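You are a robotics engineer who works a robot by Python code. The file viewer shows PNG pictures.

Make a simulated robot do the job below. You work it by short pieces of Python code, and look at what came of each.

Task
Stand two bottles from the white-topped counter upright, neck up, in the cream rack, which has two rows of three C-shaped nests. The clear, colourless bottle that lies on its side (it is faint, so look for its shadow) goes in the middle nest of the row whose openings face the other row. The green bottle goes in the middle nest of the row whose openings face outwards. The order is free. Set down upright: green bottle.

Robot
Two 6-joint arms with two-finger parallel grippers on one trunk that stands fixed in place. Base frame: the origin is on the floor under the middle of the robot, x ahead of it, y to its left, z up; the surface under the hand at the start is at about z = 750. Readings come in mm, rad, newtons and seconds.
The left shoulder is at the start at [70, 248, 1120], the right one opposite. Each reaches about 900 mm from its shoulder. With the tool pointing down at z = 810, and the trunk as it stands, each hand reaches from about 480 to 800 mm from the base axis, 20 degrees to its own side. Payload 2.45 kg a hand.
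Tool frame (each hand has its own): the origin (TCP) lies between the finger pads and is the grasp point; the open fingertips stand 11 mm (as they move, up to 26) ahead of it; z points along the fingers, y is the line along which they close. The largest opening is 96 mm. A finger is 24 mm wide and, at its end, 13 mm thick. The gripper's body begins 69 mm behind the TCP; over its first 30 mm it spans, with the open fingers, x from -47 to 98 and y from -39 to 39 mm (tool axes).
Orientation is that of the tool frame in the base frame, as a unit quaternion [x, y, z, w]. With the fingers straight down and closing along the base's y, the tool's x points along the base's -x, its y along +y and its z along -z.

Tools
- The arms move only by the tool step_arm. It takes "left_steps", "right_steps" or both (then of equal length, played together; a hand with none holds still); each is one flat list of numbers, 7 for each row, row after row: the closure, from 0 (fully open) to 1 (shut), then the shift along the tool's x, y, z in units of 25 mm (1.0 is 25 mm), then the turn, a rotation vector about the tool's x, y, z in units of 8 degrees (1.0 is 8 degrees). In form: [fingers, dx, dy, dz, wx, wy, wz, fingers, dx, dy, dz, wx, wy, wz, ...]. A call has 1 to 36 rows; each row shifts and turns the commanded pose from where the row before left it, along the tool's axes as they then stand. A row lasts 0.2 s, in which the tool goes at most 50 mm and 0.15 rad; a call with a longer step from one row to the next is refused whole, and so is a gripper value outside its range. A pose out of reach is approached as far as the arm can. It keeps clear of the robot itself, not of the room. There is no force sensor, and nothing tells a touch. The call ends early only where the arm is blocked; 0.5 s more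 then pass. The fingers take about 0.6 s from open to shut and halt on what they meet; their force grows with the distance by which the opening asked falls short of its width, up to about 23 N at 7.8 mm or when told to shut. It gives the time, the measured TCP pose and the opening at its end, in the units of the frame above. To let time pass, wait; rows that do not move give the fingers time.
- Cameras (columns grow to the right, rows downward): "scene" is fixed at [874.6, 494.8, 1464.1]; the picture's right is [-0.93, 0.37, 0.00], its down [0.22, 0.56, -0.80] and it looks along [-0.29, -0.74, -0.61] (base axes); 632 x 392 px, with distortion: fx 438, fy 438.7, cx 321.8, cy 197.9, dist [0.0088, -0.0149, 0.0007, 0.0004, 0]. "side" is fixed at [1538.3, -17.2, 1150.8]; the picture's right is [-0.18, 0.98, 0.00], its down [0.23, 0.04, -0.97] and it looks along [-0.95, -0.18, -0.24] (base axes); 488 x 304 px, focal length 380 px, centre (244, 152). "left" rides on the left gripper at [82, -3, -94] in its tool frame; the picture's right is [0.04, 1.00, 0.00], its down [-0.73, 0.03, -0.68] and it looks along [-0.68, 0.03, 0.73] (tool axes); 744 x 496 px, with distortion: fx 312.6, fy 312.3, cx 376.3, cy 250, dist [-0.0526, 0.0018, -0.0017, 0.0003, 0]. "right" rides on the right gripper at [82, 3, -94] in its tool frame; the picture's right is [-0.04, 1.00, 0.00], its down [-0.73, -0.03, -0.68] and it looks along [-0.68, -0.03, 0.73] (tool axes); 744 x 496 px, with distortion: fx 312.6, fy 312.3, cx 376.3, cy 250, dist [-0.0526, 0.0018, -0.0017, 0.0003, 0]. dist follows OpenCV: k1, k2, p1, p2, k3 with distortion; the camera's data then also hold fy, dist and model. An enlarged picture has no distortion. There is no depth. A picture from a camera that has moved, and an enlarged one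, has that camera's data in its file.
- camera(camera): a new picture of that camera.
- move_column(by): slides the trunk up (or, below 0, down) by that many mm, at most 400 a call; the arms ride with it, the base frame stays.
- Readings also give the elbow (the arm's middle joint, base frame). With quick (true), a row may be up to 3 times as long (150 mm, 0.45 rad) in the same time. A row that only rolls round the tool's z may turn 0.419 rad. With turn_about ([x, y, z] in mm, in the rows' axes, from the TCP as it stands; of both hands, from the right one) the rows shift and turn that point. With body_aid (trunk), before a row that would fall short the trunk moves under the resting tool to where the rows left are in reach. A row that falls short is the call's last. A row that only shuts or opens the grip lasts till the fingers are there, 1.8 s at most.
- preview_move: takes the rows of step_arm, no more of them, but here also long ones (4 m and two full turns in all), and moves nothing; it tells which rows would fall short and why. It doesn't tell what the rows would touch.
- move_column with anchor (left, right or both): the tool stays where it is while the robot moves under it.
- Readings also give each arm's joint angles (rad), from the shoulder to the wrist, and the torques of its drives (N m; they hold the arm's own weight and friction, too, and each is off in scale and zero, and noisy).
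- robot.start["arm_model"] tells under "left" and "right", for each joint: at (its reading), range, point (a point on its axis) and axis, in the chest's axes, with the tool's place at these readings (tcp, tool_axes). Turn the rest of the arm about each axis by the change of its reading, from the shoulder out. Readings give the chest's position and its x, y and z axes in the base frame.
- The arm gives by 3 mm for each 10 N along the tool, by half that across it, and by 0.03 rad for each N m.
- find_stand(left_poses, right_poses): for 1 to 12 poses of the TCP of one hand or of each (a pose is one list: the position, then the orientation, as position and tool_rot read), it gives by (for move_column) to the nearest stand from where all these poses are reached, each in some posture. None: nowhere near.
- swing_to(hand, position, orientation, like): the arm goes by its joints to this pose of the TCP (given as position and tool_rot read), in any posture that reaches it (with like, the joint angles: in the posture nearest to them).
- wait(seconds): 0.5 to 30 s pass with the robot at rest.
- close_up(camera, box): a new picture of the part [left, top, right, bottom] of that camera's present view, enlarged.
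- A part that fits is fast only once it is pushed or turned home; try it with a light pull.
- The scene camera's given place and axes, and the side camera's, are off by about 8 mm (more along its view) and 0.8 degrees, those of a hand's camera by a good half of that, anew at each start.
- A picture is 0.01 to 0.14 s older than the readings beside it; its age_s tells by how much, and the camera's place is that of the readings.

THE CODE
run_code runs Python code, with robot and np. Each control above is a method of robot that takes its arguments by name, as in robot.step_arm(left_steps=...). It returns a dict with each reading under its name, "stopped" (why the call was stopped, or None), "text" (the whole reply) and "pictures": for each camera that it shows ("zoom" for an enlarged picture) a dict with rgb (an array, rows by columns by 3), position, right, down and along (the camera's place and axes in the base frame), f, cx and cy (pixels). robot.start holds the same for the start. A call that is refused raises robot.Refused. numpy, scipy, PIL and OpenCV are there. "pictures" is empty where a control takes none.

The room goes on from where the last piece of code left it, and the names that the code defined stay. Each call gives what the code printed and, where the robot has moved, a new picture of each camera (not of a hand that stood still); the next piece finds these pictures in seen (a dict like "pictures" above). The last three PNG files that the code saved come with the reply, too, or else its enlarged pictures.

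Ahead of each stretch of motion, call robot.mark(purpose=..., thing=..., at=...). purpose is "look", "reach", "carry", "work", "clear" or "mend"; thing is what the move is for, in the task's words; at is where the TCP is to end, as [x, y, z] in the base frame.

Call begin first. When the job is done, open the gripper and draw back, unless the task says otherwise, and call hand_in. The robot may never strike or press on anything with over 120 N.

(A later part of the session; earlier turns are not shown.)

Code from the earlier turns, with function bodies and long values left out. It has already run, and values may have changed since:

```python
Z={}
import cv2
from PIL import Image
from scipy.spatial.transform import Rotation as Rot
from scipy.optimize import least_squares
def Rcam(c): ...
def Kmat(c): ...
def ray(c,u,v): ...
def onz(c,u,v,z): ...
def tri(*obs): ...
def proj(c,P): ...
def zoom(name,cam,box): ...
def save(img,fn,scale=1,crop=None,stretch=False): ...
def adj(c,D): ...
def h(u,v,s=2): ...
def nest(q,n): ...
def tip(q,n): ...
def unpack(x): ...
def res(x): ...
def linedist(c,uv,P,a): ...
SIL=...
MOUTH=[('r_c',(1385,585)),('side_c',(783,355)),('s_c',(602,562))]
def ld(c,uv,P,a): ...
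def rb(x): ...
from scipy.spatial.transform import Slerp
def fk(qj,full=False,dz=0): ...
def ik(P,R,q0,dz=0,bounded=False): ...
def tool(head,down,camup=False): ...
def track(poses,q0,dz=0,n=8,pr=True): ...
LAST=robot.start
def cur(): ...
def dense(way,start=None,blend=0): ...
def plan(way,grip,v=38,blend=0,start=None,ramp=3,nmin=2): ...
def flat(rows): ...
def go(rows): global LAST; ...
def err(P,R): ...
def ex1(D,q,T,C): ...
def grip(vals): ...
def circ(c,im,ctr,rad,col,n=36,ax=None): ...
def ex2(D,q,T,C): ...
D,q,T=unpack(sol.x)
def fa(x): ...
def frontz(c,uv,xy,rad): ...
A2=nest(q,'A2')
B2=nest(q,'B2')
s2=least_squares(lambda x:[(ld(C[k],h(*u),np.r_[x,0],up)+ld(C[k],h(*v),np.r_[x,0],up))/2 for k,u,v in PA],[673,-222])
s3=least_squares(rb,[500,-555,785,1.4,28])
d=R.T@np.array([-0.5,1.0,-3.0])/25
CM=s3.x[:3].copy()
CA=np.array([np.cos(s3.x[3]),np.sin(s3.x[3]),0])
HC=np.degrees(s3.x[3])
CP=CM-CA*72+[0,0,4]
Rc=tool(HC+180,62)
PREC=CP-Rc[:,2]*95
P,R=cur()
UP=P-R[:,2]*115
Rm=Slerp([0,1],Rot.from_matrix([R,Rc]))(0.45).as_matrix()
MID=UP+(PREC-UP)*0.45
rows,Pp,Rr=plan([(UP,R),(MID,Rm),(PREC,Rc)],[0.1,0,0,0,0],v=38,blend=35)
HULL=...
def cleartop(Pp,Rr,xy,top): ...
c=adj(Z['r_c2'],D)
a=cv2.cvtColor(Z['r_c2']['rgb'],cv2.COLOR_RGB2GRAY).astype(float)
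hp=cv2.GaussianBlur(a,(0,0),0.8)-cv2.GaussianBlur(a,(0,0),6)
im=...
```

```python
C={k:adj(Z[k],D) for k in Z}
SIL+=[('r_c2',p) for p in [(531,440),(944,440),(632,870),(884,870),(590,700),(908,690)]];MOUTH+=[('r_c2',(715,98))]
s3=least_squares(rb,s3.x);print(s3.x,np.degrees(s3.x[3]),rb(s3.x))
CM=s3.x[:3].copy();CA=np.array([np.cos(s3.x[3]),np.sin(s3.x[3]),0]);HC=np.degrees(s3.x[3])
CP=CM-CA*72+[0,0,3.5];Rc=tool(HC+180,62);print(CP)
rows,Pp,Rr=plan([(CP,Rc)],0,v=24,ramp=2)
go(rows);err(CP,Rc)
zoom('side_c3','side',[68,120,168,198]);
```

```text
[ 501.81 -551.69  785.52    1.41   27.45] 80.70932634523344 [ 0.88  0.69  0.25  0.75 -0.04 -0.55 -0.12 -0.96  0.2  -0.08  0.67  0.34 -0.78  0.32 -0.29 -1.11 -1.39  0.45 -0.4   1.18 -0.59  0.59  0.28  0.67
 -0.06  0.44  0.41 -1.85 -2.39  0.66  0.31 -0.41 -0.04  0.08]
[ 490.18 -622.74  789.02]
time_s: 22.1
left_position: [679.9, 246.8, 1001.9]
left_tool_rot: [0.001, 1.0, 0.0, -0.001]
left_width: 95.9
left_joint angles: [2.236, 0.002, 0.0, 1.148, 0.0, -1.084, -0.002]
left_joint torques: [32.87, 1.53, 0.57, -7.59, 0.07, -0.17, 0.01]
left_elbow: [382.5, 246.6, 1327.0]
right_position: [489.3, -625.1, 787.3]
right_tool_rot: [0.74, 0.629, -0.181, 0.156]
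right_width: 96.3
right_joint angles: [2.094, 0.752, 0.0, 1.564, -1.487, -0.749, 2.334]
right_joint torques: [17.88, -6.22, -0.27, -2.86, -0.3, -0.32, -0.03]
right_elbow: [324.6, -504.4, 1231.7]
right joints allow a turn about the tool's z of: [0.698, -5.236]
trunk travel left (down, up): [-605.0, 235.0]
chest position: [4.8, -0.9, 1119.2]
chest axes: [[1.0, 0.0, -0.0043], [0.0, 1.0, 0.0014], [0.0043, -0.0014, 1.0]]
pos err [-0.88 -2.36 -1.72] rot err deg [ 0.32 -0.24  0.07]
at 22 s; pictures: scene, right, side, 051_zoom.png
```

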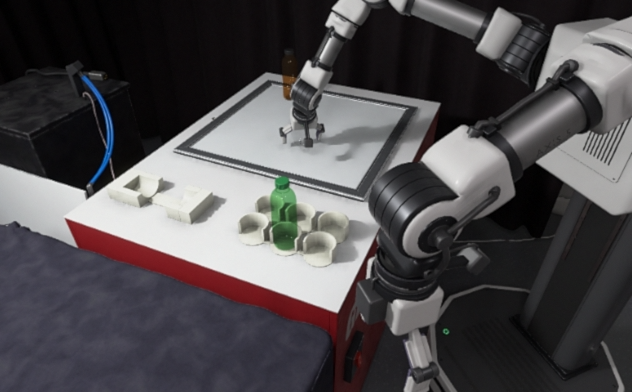

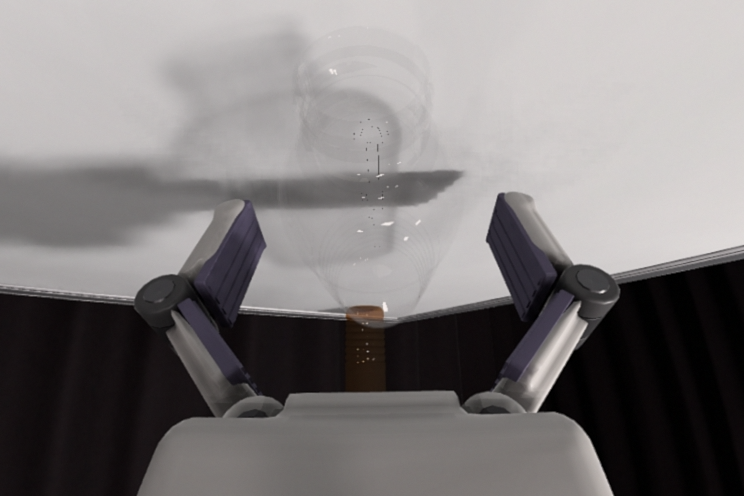

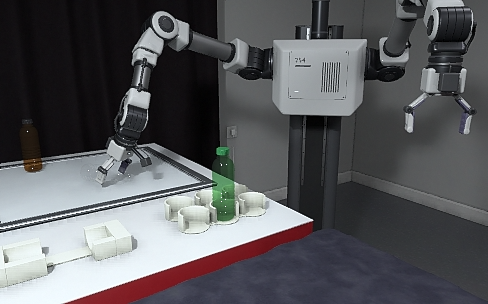

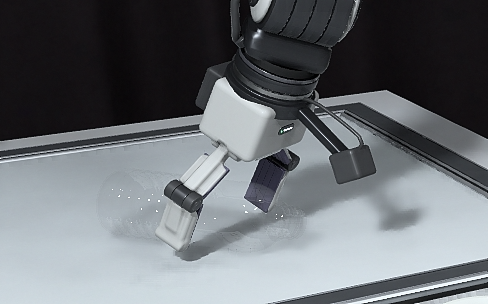

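```python
go(grip([0.2,0.36,0.45,0.53,0.53]))
POSEC=cur()
zoom('side_c4','side',[68,120,168,198]);zoom('r_c4','right',[200,0,545,340])
def hpimg(k,gain=16):
    a=cv2.cvtColor(Z[k]['rgb'],cv2.COLOR_RGB2GRAY).astype(float)
    hp=cv2.GaussianBlur(a,(0,0),0.8)-cv2.GaussianBlur(a,(0,0),6)
    return cv2.cvtColor(cv2.resize(np.clip(128+hp*gain,0,255).astype(np.uint8),None,fx=2,fy=2,interpolation=cv2.INTER_CUBIC),cv2.COLOR_GRAY2RGB)
for k in ['r_c4','side_c4']:
    c=adj(Z[k],D);im=hpimg(k) if k[0]=='r' else cv2.resize(Z[k]['rgb'],None,fx=2,fy=2,interpolation=cv2.INTER_CUBIC)
    for sd,rad in [(0,12.5),(-45,27.5),(-168,27.5)]: circ(c,im,CM+CA*sd,rad,(255,0,0),ax=CA)
    Image.fromarray(im).save(k+'.png')
```

```text
time_s: 23.8
left_position: [680.0, 246.8, 1001.8]
left_tool_rot: [0.001, 1.0, 0.0, -0.001]
left_width: 95.9
left_joint angles: [2.236, 0.0, 0.0, 1.147, 0.0, -1.086, 0.0]
left_joint torques: [32.88, 1.1, 0.59, -7.56, 0.03, -0.08, -0.05]
left_elbow: [386.5, 246.4, 1325.5]
right_position: [488.6, -623.9, 788.1]
right_tool_rot: [0.74, 0.629, -0.18, 0.156]
right_width: 52.0
right_joint angles: [2.096, 0.754, 0.0, 1.562, -1.487, -0.749, 2.332]
right_joint torques: [17.25, -5.5, -0.35, -1.7, -0.15, -0.52, 0.01]
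right_elbow: [320.7, -504.7, 1232.0]
right joints allow a turn about the tool's z of: [0.698, -5.236]
trunk travel left (down, up): [-605.0, 235.0]
chest position: [4.6, -0.6, 1119.2]
chest axes: [[1.0, 0.0, -0.0042], [0.0, 1.0, 0.0011], [0.0042, -0.0011, 1.0]]
at 24 s; pictures: scene, right, side, r_c4.png, side_c4.png
```

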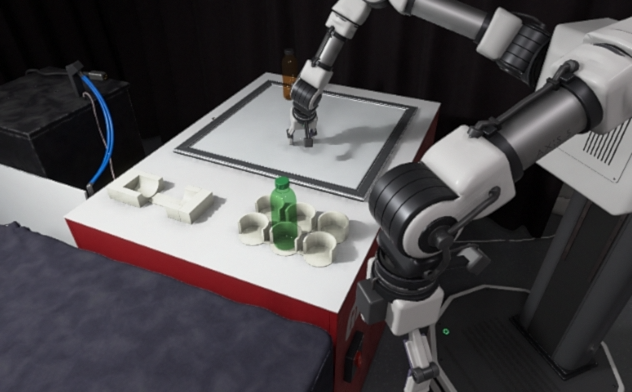

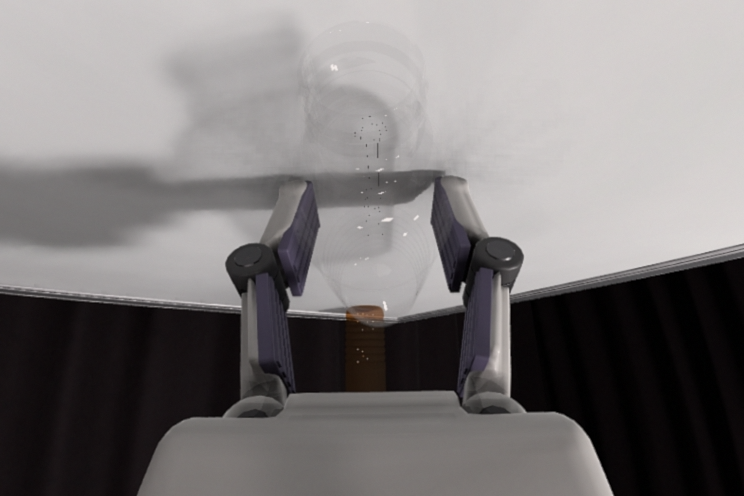

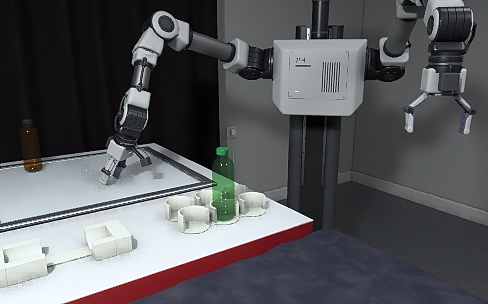

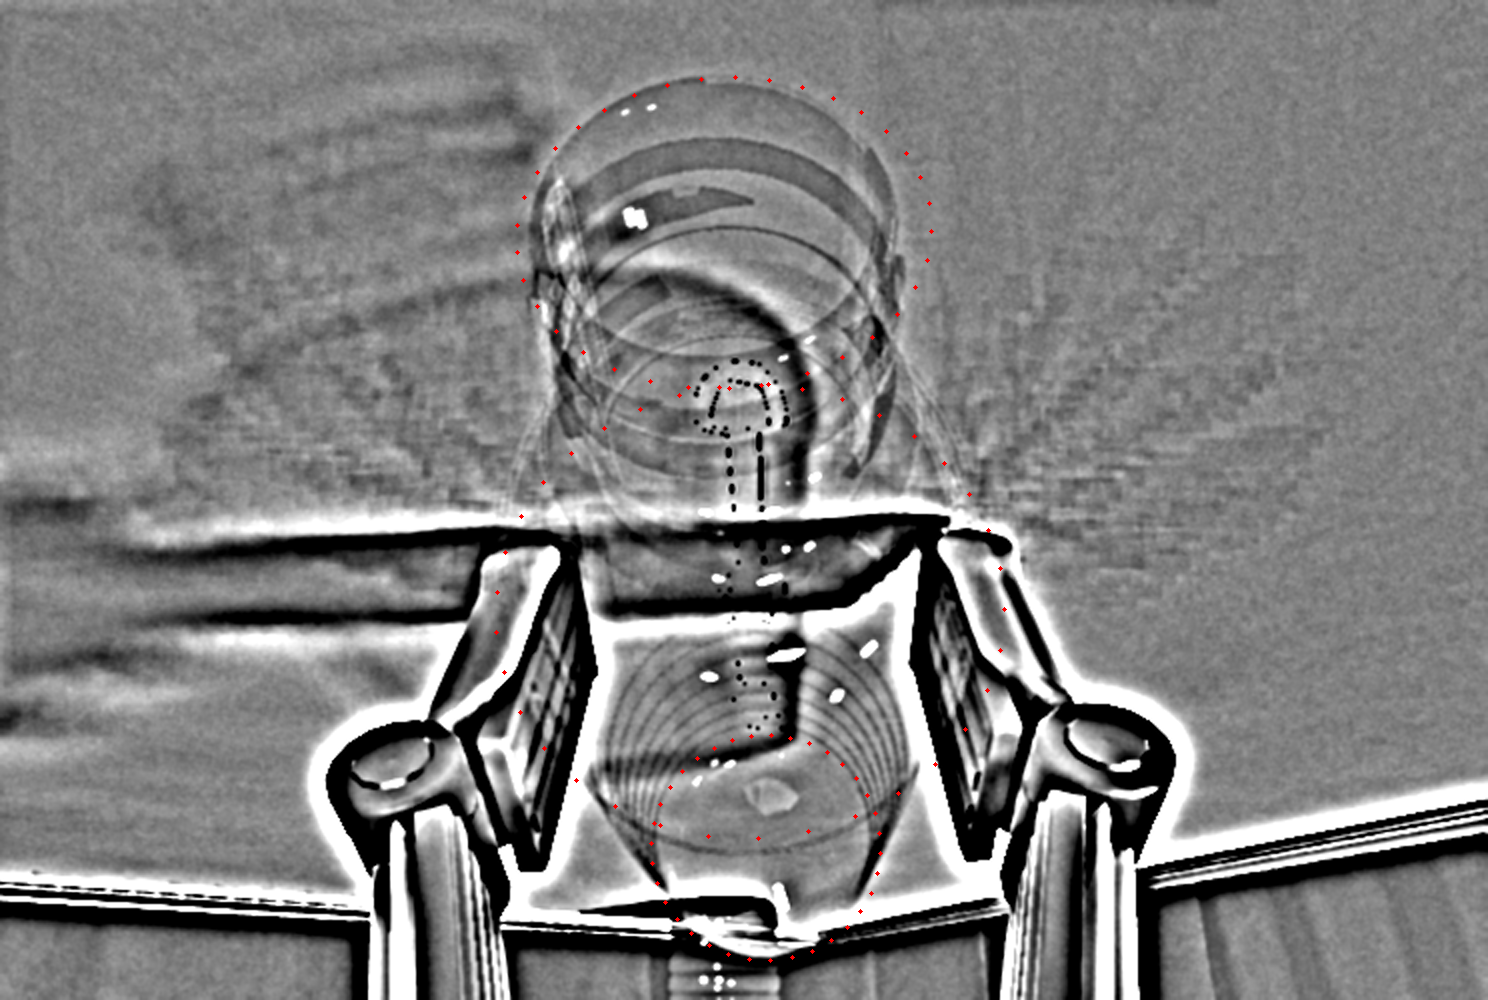

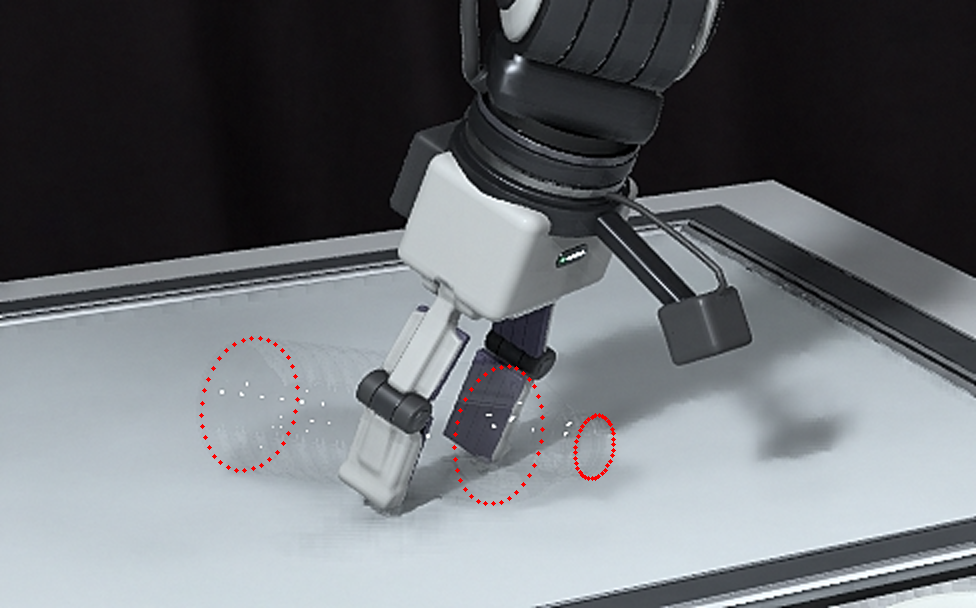

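```python
Pc,Rcm=POSEC
LB=178.0
cin=Rcm.T@(CM-CA*LB-Pc);cin[1]=0;cax=Rcm.T@CA;cax[1]=0;cax/=np.linalg.norm(cax);print(cin,cax)
al=np.degrees(np.arctan2(-cax[2],cax[0]));Rb=tool(50,al,True);print(al,Rb@cax,Rb@cin)
def tcp_for(base,R): return np.array(base)-R@cin
HOVB=tcp_for(np.r_[B2,806],Rb)
sl=Slerp([0,1],Rot.from_matrix([Rcm,Rb]))
way=[(Pc+[0,4,60],Rcm),([520,-520,925],sl(0.5).as_matrix()),([570,-365,945],Rb),(HOVB+[-5,-9,34],Rb),(HOVB,Rb)]
rows,Pp,Rr=plan(way,0.53,v=34,blend=45)
base=Pp+Rr.apply(cin);ax=Rr.apply(cax)
low=base[:,2]-28*np.sqrt(1-np.clip(ax[:,2],-1,1)**2)
gd=[min(np.linalg.norm((b+a*t)[:2]-A2) for t in (0,60,130))-56 for b,a in zip(base,ax)]
print(len(rows),np.linalg.norm(rows[:,4:],axis=1).max()*8*np.pi/180);print(np.c_[Pp,base[:,:2],low,gd,np.degrees(np.arccos(np.clip(ax[:,2],-1,1)))].round())
qq=np.array(LAST['right_joint angles'])
for p,r in zip(Pp,Rr):
    qq,e=ik(p,r.as_matrix(),qq);print(qq)
print(robot.preview_move(right_steps=flat(rows))['text'])
```

```text
[-91.54   0.    50.69] [ 0.89  0.   -0.46]
27.55872831511827 [0. 0. 1.] [   1.66    1.98 -104.6 ]
23 0.11012970060676612
[[ 489. -624.  788.  472. -727.  758.  363.   90.]
 [ 489. -623.  798.  472. -727.  767.  363.   90.]
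 [ 489. -622.  816.  472. -725.  786.  362.   90.]
 [ 489. -618.  841.  472. -722.  809.  358.   89.]
 [ 492. -608.  857.  473. -710.  817.  347.   85.]
 [ 497. -594.  868.  476. -694.  817.  333.   79.]
 [ 501. -581.  878.  478. -678.  818.  319.   73.]
 [ 505. -568.  888.  481. -660.  819.  306.   67.]
 [ 509. -554.  899.  485. -641.  821.  293.   61.]
 [ 513. -541.  909.  490. -621.  824.  280.   55.]
 [ 518. -527.  919.  495. -601.  827.  267.   49.]
 [ 523. -510.  926.  502. -576.  828.  252.   43.]
 [ 530. -490.  929.  510. -547.  827.  232.   37.]
 [ 536. -469.  932.  519. -517.  826.  213.   30.]
 [ 543. -448.  934.  529. -487.  826.  194.   24.]
 [ 550. -427.  937.  539. -456.  828.  175.   18.]
 [ 557. -407.  940.  550. -425.  831.  156.   12.]
 [ 563. -386.  942.  560. -394.  835.  137.    6.]
 [ 572. -363.  944.  572. -363.  839.  116.    1.]
 [ 585. -335.  945.  587. -334.  840.   86.    0.]
 [ 600. -306.  944.  601. -304.  840.   54.    0.]
 [ 609. -288.  934.  611. -286.  830.   34.    0.]
 [ 613. -281.  919.  615. -279.  815.   26.    0.]
 [ 614. -278.  911.  616. -276.  806.   24.    0.]]
[ 2.08  0.74  0.    1.54 -1.46 -0.74  2.31]
[ 2.11  0.75  0.    1.56 -1.46 -0.76  2.3 ]
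[ 2.16  0.77  0.    1.58 -1.47 -0.8   2.29]
[ 2.24  0.78  0.    1.61 -1.45 -0.85  2.25]
[ 2.31  0.81  0.    1.62 -1.37 -0.85  2.2 ]
[ 2.36  0.83  0.    1.63 -1.27 -0.83  2.14]
[ 2.41  0.86  0.    1.63 -1.17 -0.81  2.08]
[ 2.46  0.88  0.    1.63 -1.06 -0.8   2.02]
[ 2.5   0.91  0.    1.63 -0.96 -0.78  1.97]
[ 2.54  0.94  0.    1.64 -0.87 -0.77  1.92]
[ 2.57  0.97  0.    1.64 -0.77 -0.76  1.88]
[ 2.59  0.99  0.    1.66 -0.66 -0.73  1.84]
[ 2.59  1.    0.    1.68 -0.54 -0.68  1.78]
[ 2.58  1.    0.    1.7  -0.39 -0.62  1.7 ]
[ 2.57  1.01  0.    1.73 -0.21 -0.56  1.59]
[ 2.55  1.    0.    1.76  0.02 -0.52  1.42]
[ 2.51  0.99  0.    1.79  0.31 -0.49  1.2 ]
[ 2.47  0.96  0.    1.82  0.63 -0.5   0.93]
[ 2.42  0.91  0.    1.84  0.95 -0.55  0.69]
[ 2.36  0.8   0.    1.85  1.19 -0.6   0.53]
[ 2.32  0.68  0.    1.86  1.37 -0.65  0.44]
[ 2.26  0.59  0.    1.85  1.48 -0.7   0.38]
[ 2.22  0.56  0.    1.83  1.54 -0.73  0.34]
[ 2.19  0.54  0.    1.82  1.57 -0.75  0.32]
every row is in reach
at 24 s; pictures: scene, side
```

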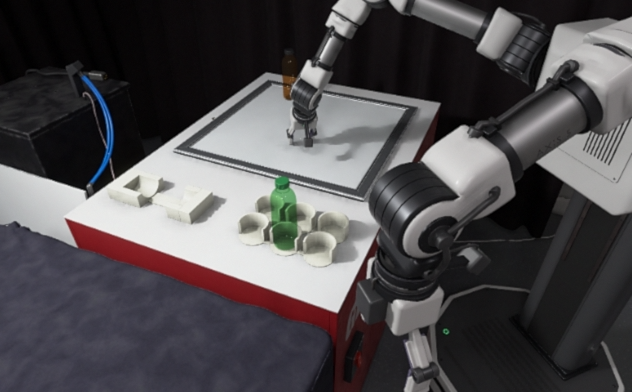

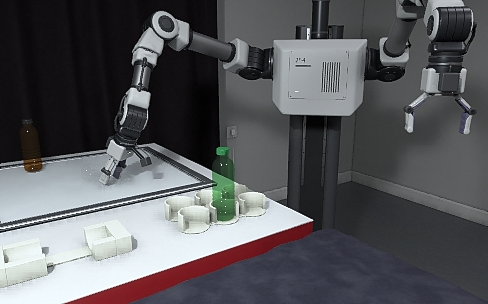

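```python
PLB=tcp_for(np.r_[B2,752.8],Rb)
robot.mark(purpose='carry',thing='clear bottle',at=[float(x) for x in PLB])
go(rows);err(HOVB,Rb)
POSEB=cur()
zoom('s_b','scene',[245,140,360,250]);zoom('side_b','side',[160,125,270,225]);zoom('r_b','right',[200,0,545,400])
bot=POSEB[0]+POSEB[1]@cin;bax=POSEB[1]@cax;print(bot,bax)
for k in ['s_b','side_b','r_b']:
    c=adj(Z[k],D);im=cv2.resize(Z[k]['rgb'],None,fx=2,fy=2,interpolation=cv2.INTER_CUBIC).copy()
    for n in ['B2']: circ(c,im,np.r_[nest(q,n),q[5]],q[6],(0,0,255));circ(c,im,np.r_[nest(q,n),q[9]],q[7],(0,160,255))
    circ(c,im,bot+10*bax,27.5,(255,0,0),ax=bax);circ(c,im,bot+178*bax,12,(255,0,0),ax=bax)
    Image.fromarray(im).save(k+'.png')
```

```text
time_s: 28.9
left_position: [679.8, 246.9, 1002.0]
left_tool_rot: [0.001, 1.0, 0.001, 0.0]
left_width: 95.9
left_joint angles: [2.238, 0.0, 0.0, 1.15, 0.0, -1.084, 0.0]
left_joint torques: [32.99, 1.52, 0.67, -7.47, 0.05, -0.13, -0.01]
left_elbow: [384.1, 248.5, 1324.4]
right_position: [615.2, -278.3, 910.0]
right_tool_rot: [0.776, 0.362, 0.47, -0.216]
right_width: 51.3
right_joint angles: [2.201, 0.55, 0.0, 1.841, 1.583, -0.742, 0.293]
right_joint torques: [19.12, -5.05, -0.5, -2.39, 0.26, -1.18, 0.08]
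right_elbow: [346.4, -442.5, 1283.9]
right joints allow a turn about the tool's z of: [2.618, -3.316]
trunk travel left (down, up): [-605.0, 235.0]
chest position: [4.9, -0.3, 1119.2]
chest axes: [[1.0, 0.0, -0.0044], [0.0, 1.0, 0.0009], [0.0044, -0.0009, 1.0]]
pos err [ 0.91 -0.17 -0.6 ] rot err deg [-0.32 -0.11 -0.16]
[ 617.07 -276.9   805.39] [-0.    0.01  1.  ]
at 29 s; pictures: scene, right, side, s_b.png, side_b.png, r_b.png
```

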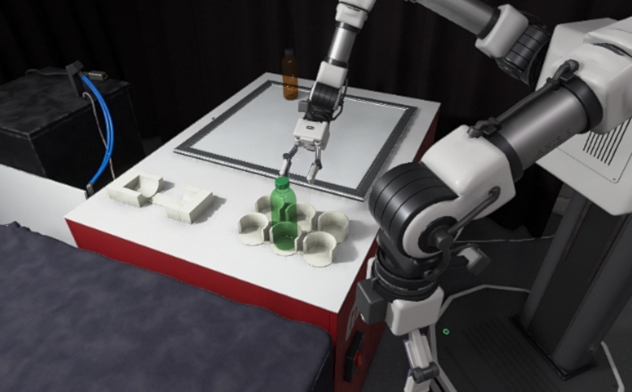

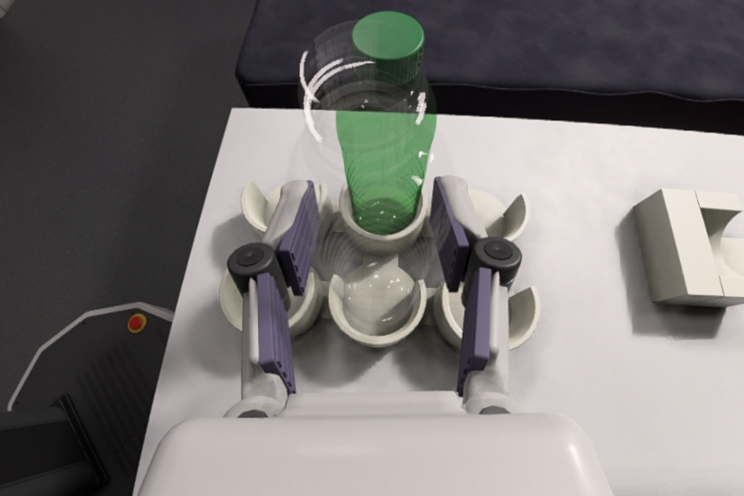

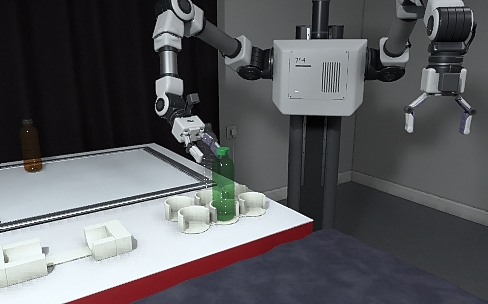

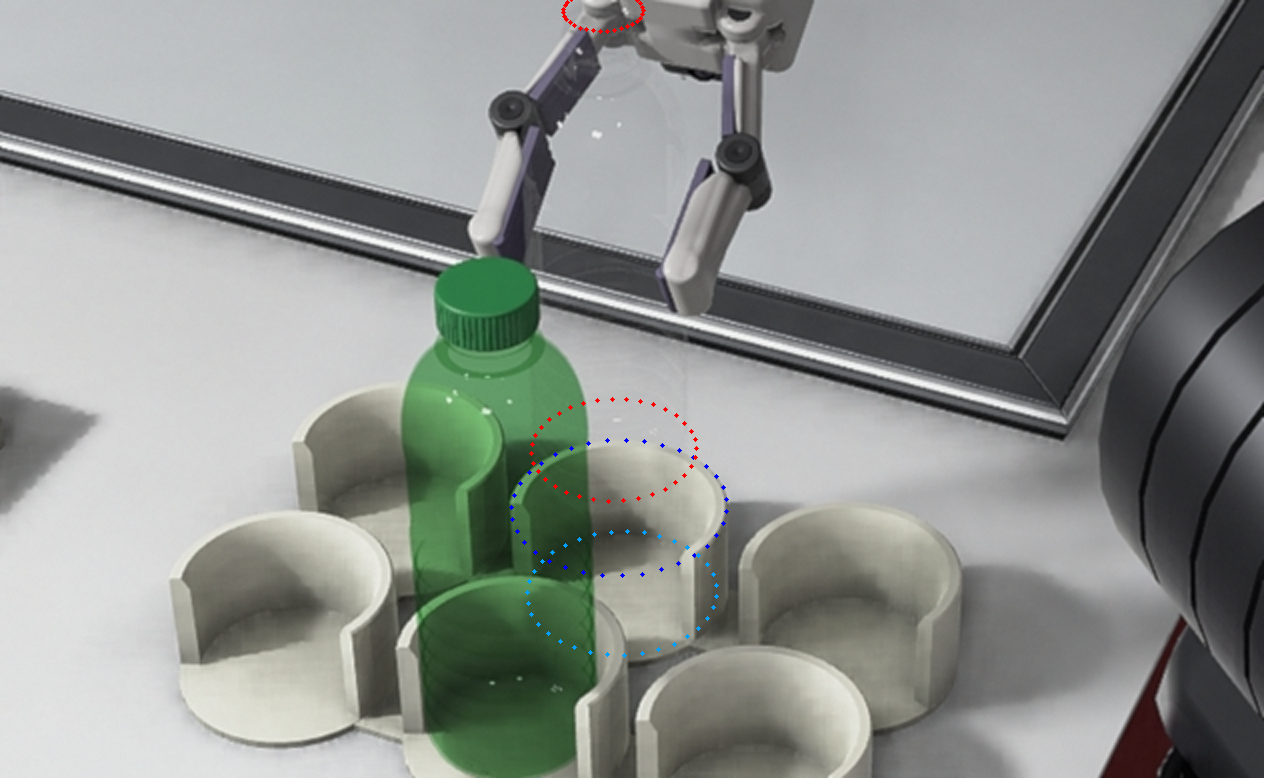

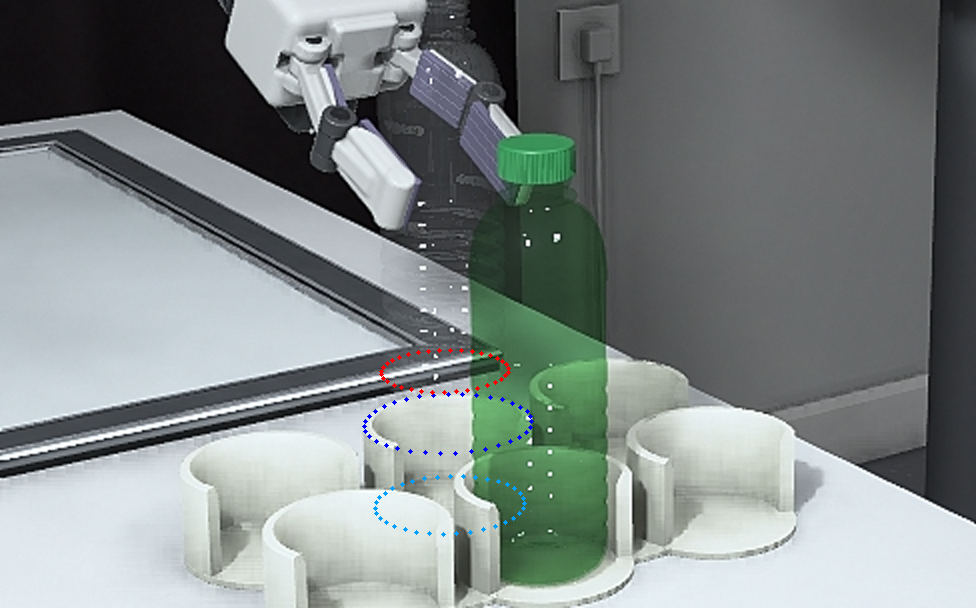

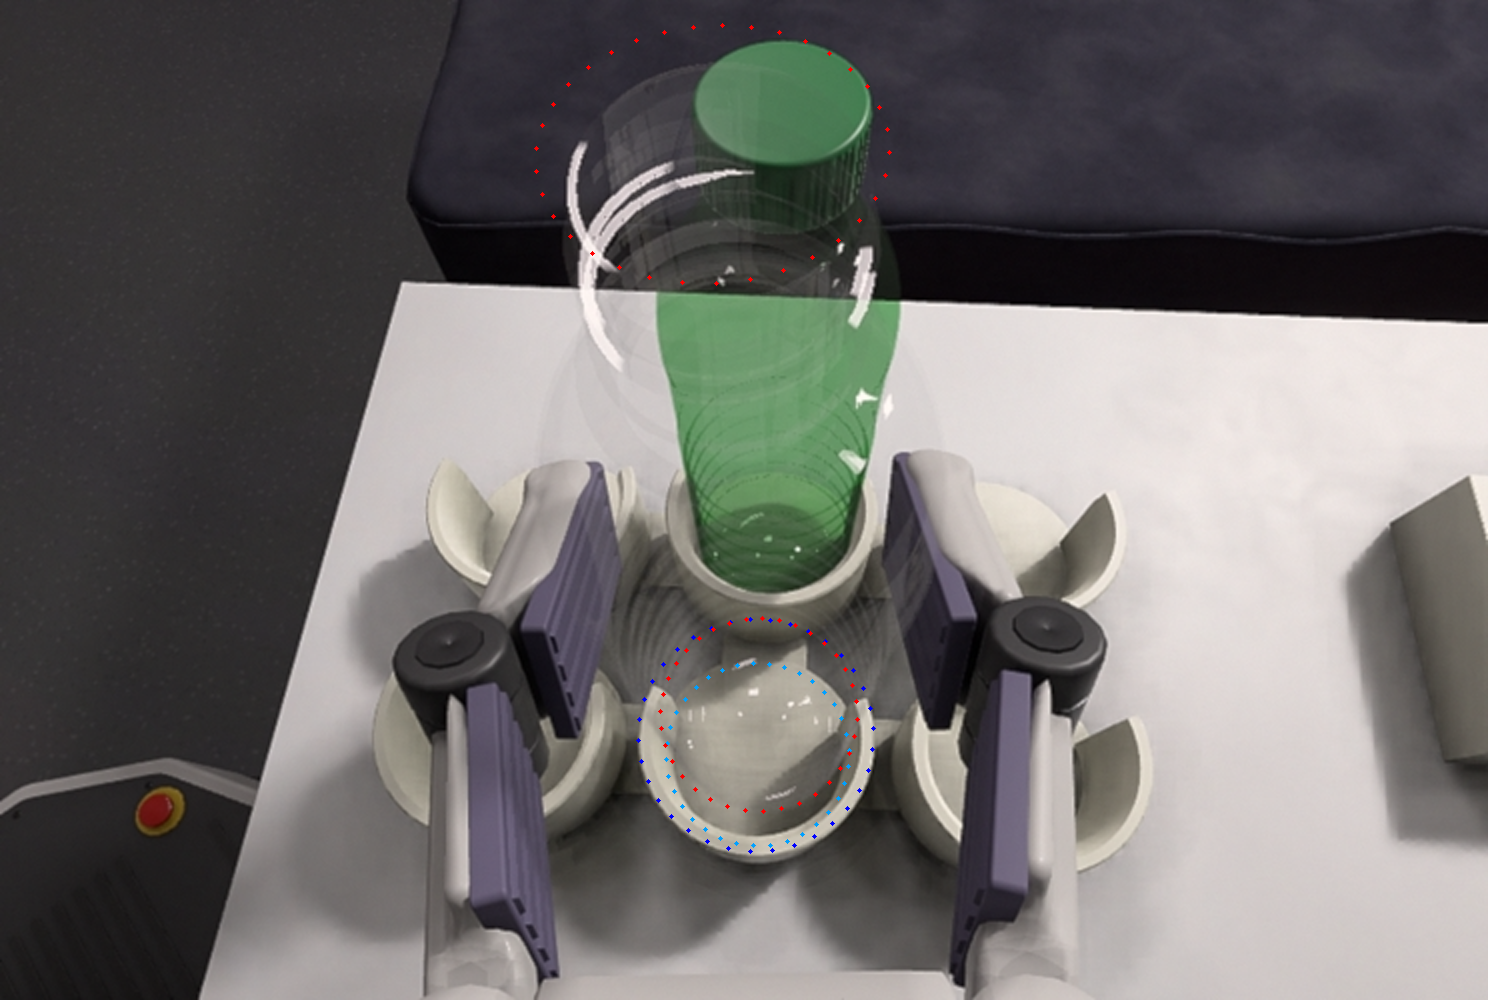

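```python
zoom('s_b2','scene',[262,135,335,235]);zoom('side_b2','side',[185,112,245,208]);zoom('r_b2','right',[290,200,470,360])
for k in ['s_b2','side_b2','r_b2']:
    c=adj(Z[k],D);im=hpimg(k,10);print(im.shape)
    for t in (10,80,133): circ(c,im,bot+t*bax,27.5,(255,0,0),ax=bax,n=20)
    circ(c,im,bot+178*bax,12,(255,0,0),ax=bax,n=14)
    circ(c,im,np.r_[nest(q,'B2'),q[5]],q[6],(0,0,255))
    Image.fromarray(im).save(k+'.png')
```

```text
(778, 1264, 3)
(608, 976, 3)
(1000, 1488, 3)
at 29 s; pictures: s_b2.png, side_b2.png, r_b2.png
```

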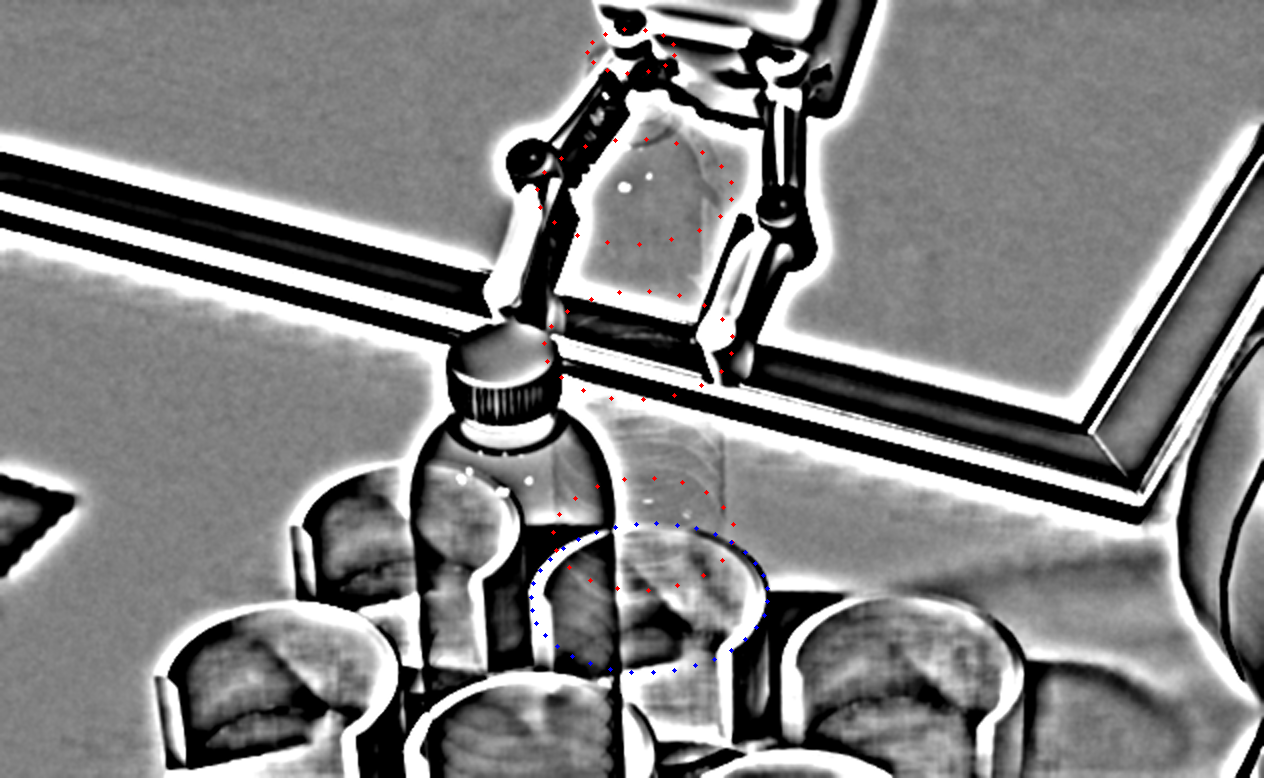

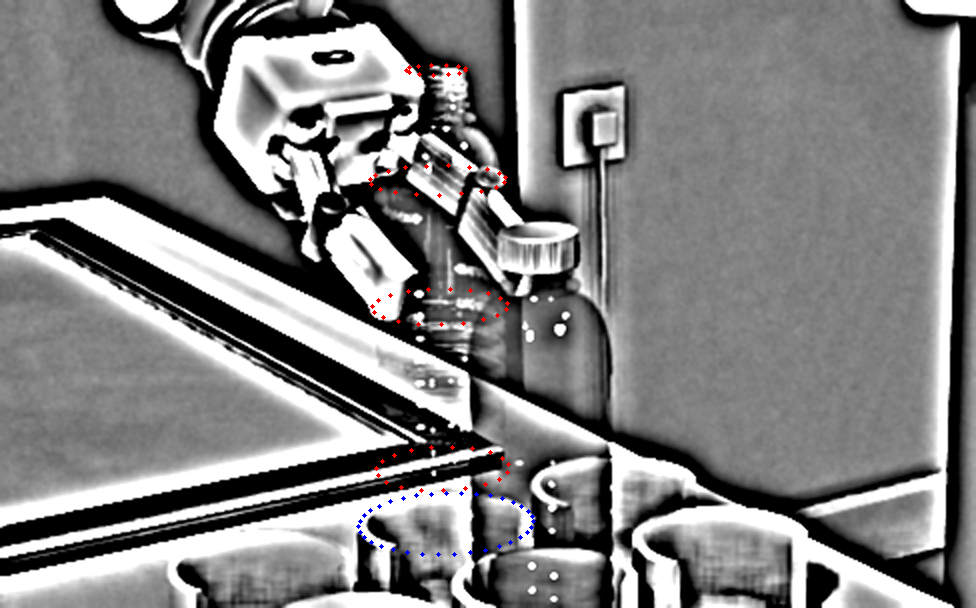

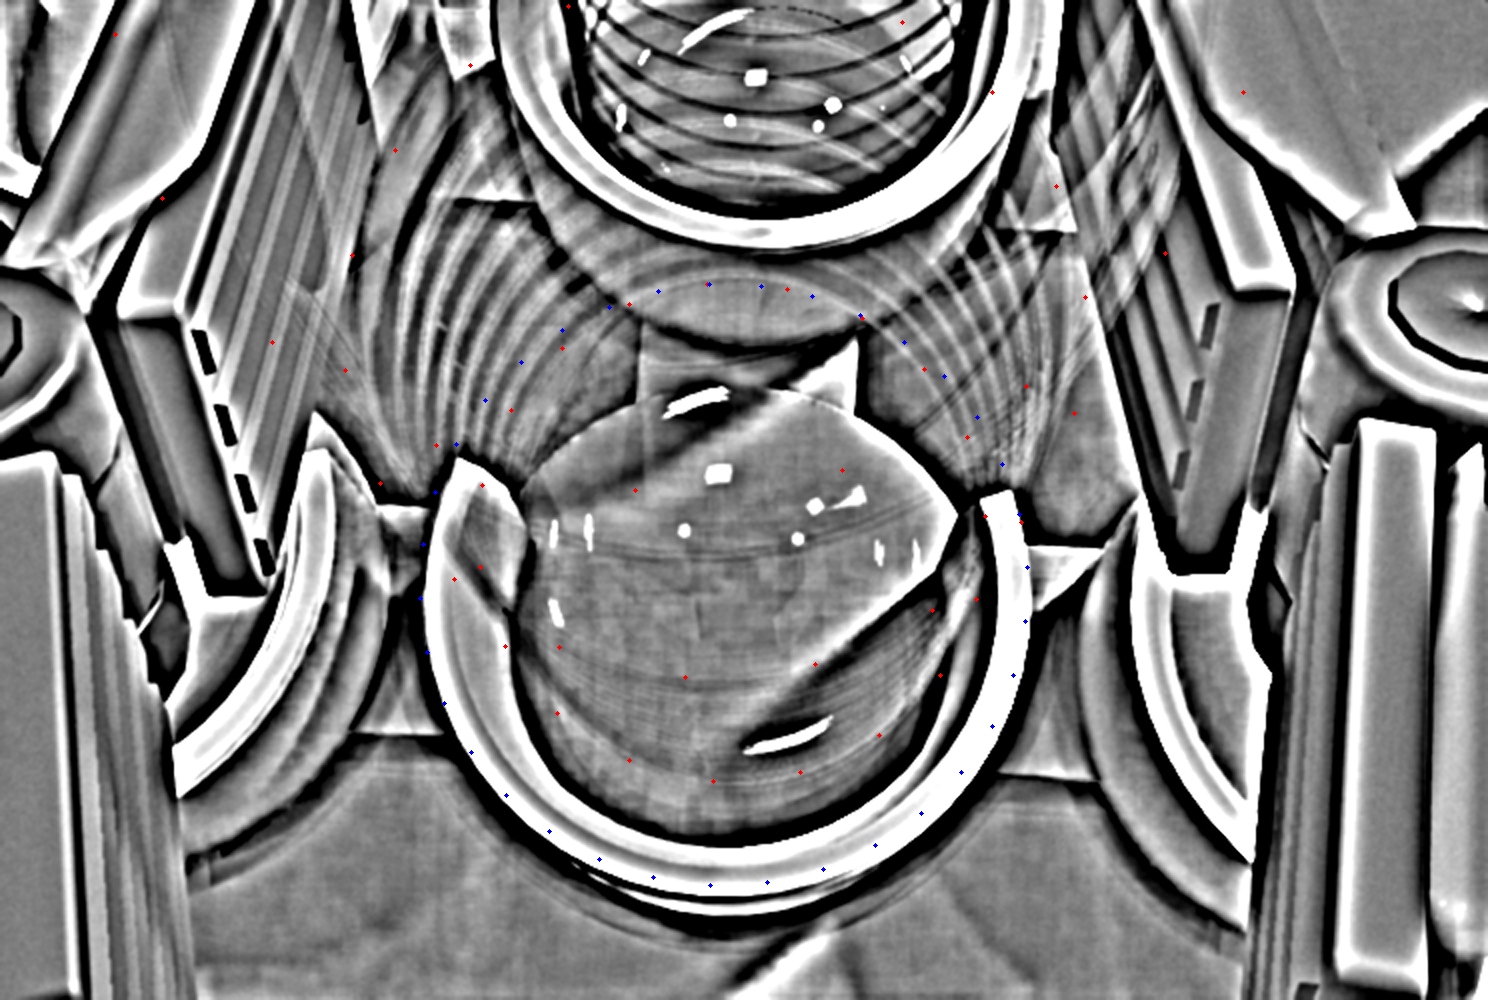

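```python
P,R=cur()
PLB=P+np.array([-1.3,-0.2,-53.4])
rows,Pp,Rr=plan([(np.r_[PLB[:2],P[2]-10],R),(PLB,R)],0.53,v=14,blend=5,ramp=2);print(len(rows))
go(rows);err(PLB,R)
POSEB2=cur();bot=POSEB2[0]+POSEB2[1]@cin;bax=POSEB2[1]@cax;print(bot,bax)
zoom('s_b3','scene',[262,155,335,240]);zoom('side_b3','side',[185,135,245,225]);zoom('r_b3','right',[290,200,470,380])
for k in ['s_b3','side_b3','r_b3']:
    c=adj(Z[k],D);im=cv2.resize(Z[k]['rgb'],None,fx=2,fy=2,interpolation=cv2.INTER_CUBIC).copy()
    circ(c,im,bot+10*bax,27.5,(255,0,0),ax=bax,n=20);circ(c,im,bot+178*bax,12,(255,0,0),ax=bax,n=14)
    circ(c,im,np.r_[nest(q,'B2'),q[5]],q[6],(0,0,255))
    Image.fromarray(im).save(k+'.png')
```

```text
6
time_s: 30.4
left_position: [679.5, 247.1, 1002.2]
left_tool_rot: [0.001, 1.0, 0.0, 0.0]
left_width: 95.9
left_joint angles: [2.238, 0.0, 0.0, 1.148, 0.0, -1.084, 0.0]
left_joint torques: [32.17, 1.93, 0.44, -7.5, 0.06, -0.09, 0.01]
left_elbow: [388.7, 245.7, 1329.1]
right_position: [612.8, -276.4, 856.5]
right_tool_rot: [0.774, 0.362, 0.471, -0.217]
right_width: 51.3
right_joint angles: [2.053, 0.517, 0.0, 1.784, 1.662, -0.829, 0.202]
right_joint torques: [17.83, -3.71, -0.3, -1.01, 0.11, -0.47, -0.08]
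right_elbow: [377.0, -434.1, 1245.3]
right joints allow a turn about the tool's z of: [2.793, -3.142]
trunk travel left (down, up): [-605.0, 235.0]
chest position: [4.4, -1.1, 1120.7]
chest axes: [[1.0, 0.0, -0.004], [0.0, 1.0, 0.0006], [0.004, -0.0006, 1.0]]
pos err [-1.1  2.1 -0.1] rot err deg [ 0.18 -0.16  0.11]
[ 614.95 -274.67  751.9 ] [-0.  0.  1.]
at 30 s; pictures: scene, right, side, s_b3.png, side_b3.png, r_b3.png
```

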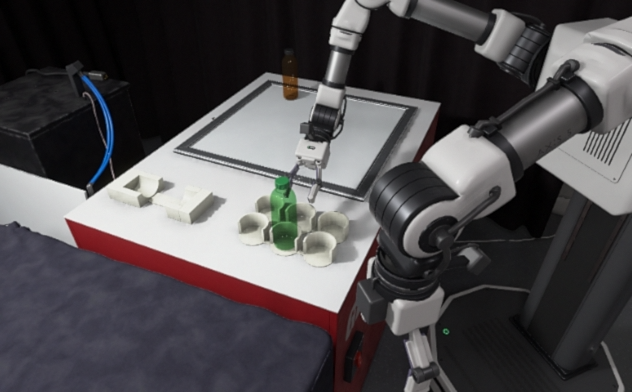

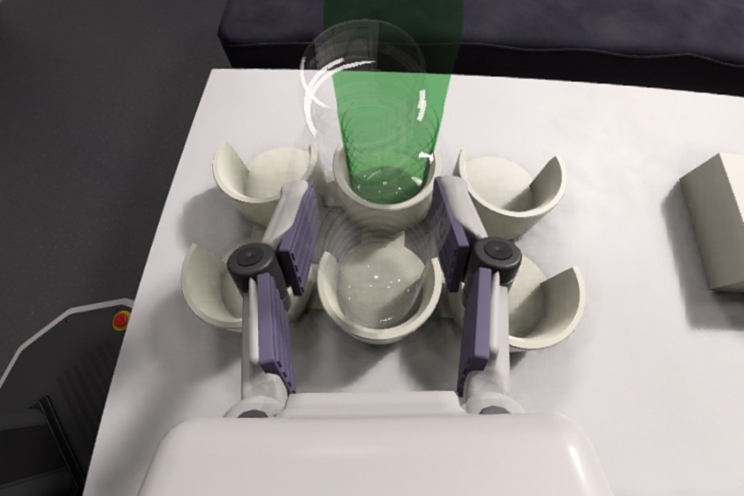

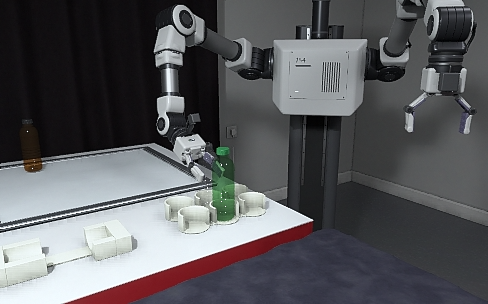

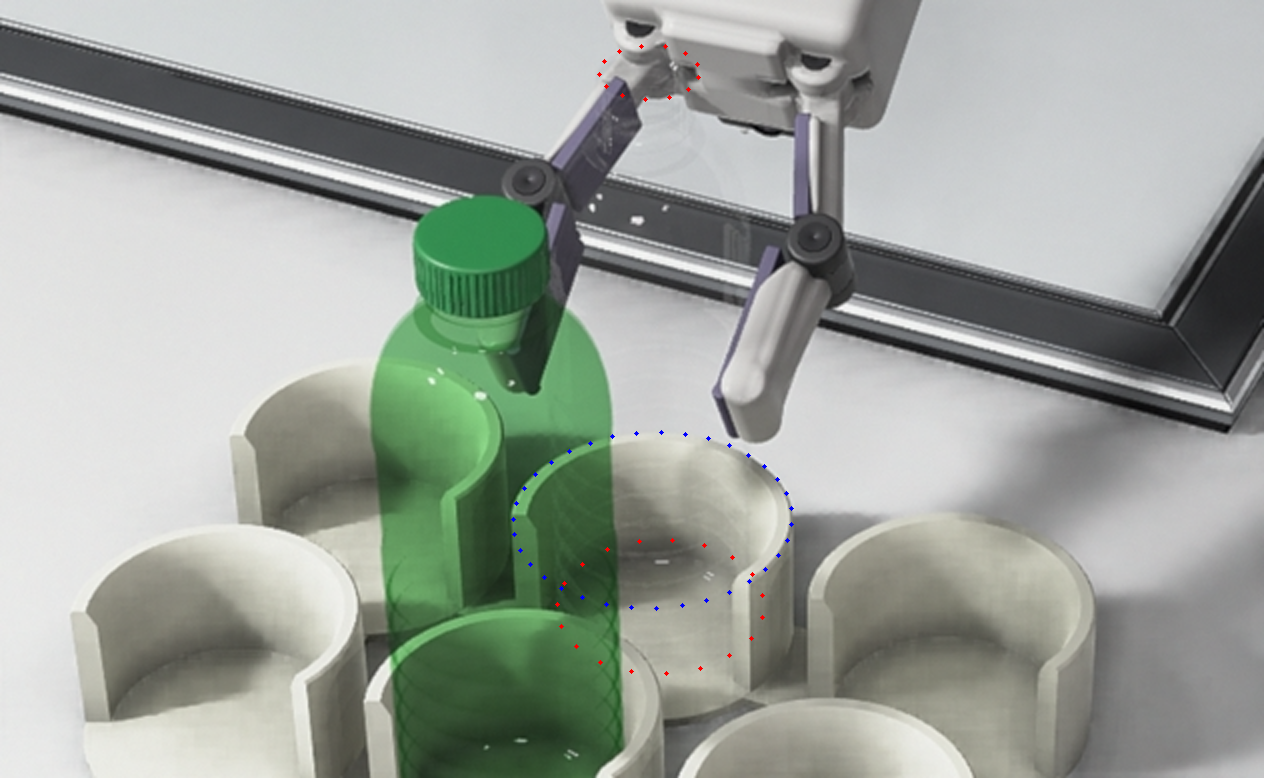

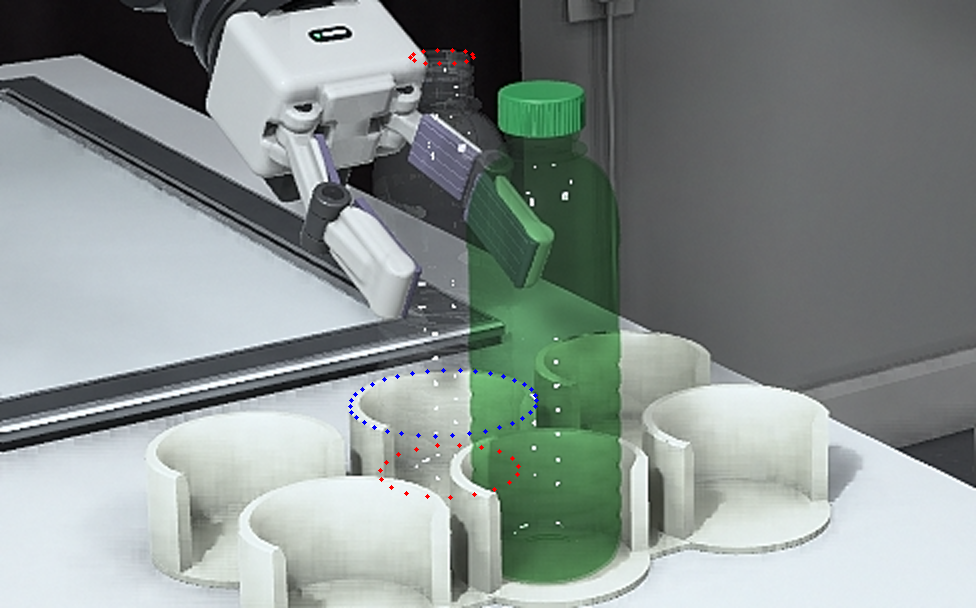

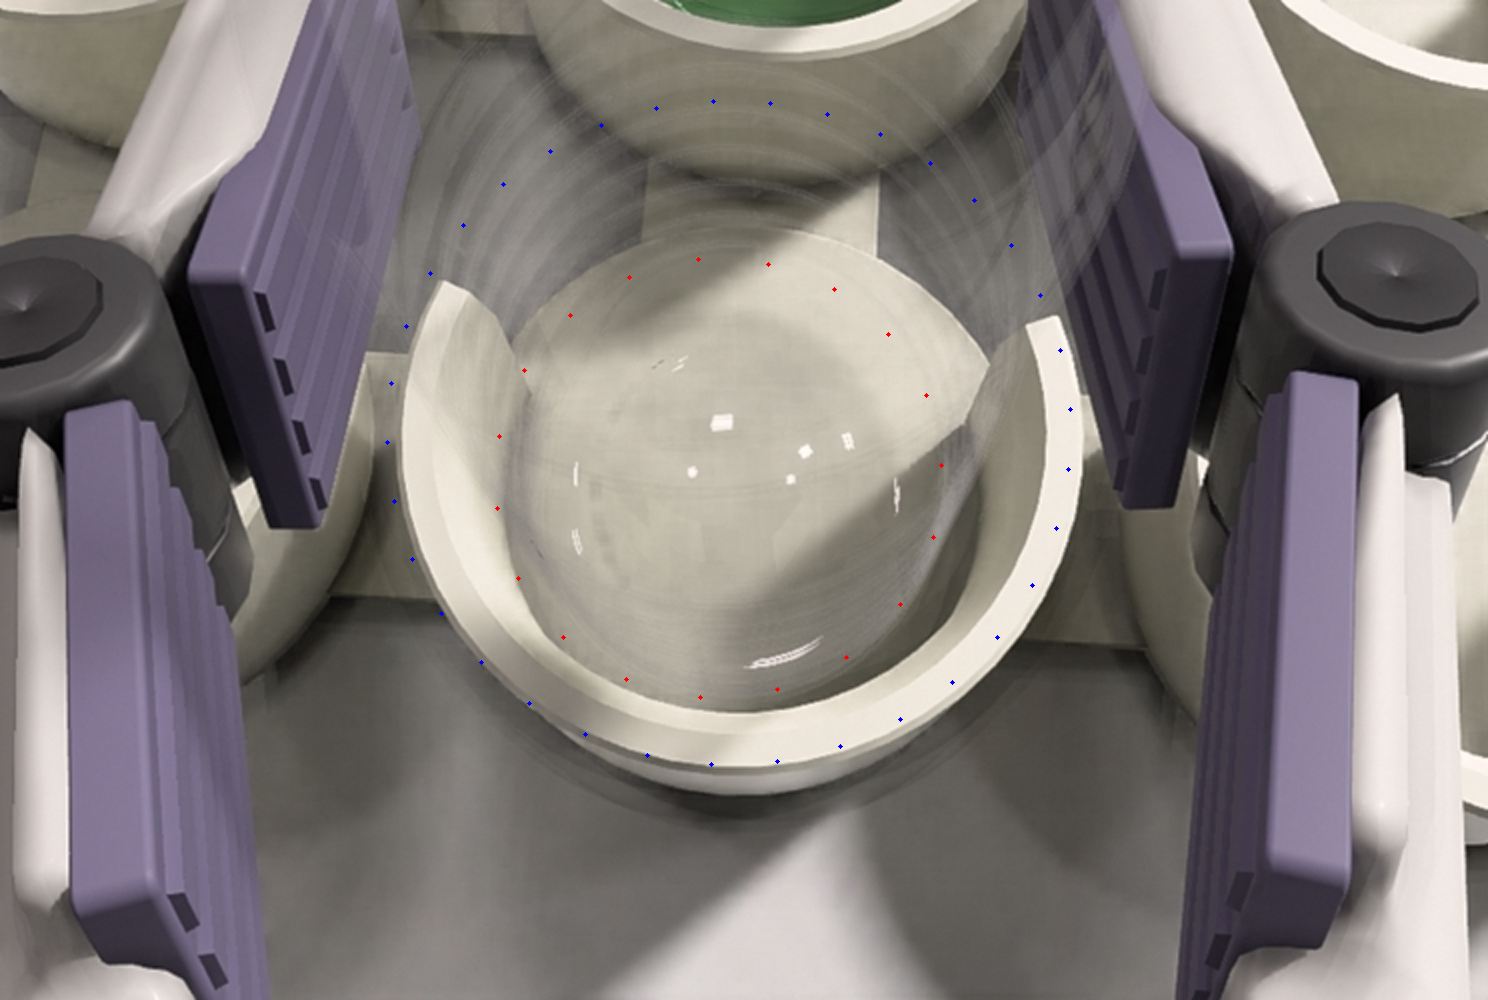

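```python
P,R=cur();END=P-R[:,2]*150+[0,0,25]
rows,Pp,Rr=plan([(P-R[:,2]*70,R),(END,R)],[0.05,0,0],v=32,blend=25,ramp=2)
rows=np.vstack([grip([0.43,0.28,0.12]),rows])
pv=robot.preview_move(right_steps=flat(rows));print(pv['text'])
if 'every row is in reach' in pv['text']:
    robot.mark(purpose='clear',thing='clear bottle',at=[float(x) for x in END])
    go(rows)
    zoom('s_e','scene',[225,150,365,275]);zoom('side_e','side',[160,130,280,240]);zoom('r_e','right',[240,0,520,240])
```

```text
every row is in reach
time_s: 33.6
left_position: [680.2, 247.1, 1001.5]
left_tool_rot: [0.001, 1.0, 0.0, -0.001]
left_width: 95.9
left_joint angles: [2.232, 0.002, 0.0, 1.143, 0.0, -1.087, -0.002]
left_joint torques: [33.53, 0.82, 0.18, -7.29, 0.04, 0.0, 0.02]
left_elbow: [382.6, 249.8, 1327.3]
right_position: [529.6, -377.0, 948.3]
right_tool_rot: [0.777, 0.36, 0.468, -0.216]
right_width: 94.3
right_joint angles: [2.634, 1.21, 0.0, 1.962, 0.328, -0.374, 1.14]
right_joint torques: [11.07, -12.83, -0.32, -0.17, 0.24, -0.6, 0.06]
right_elbow: [161.4, -597.9, 1222.8]
right joints allow a turn about the tool's z of: [1.92, -4.014]
trunk travel left (down, up): [-605.0, 235.0]
chest position: [4.3, -1.7, 1120.0]
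chest axes: [[1.0, 0.0001, -0.004], [-0.0001, 1.0, 0.0013], [0.004, -0.0013, 1.0]]
at 34 s; pictures: scene, right, side, 074_zoom.png, 075_zoom.png, 076_zoom.png
```

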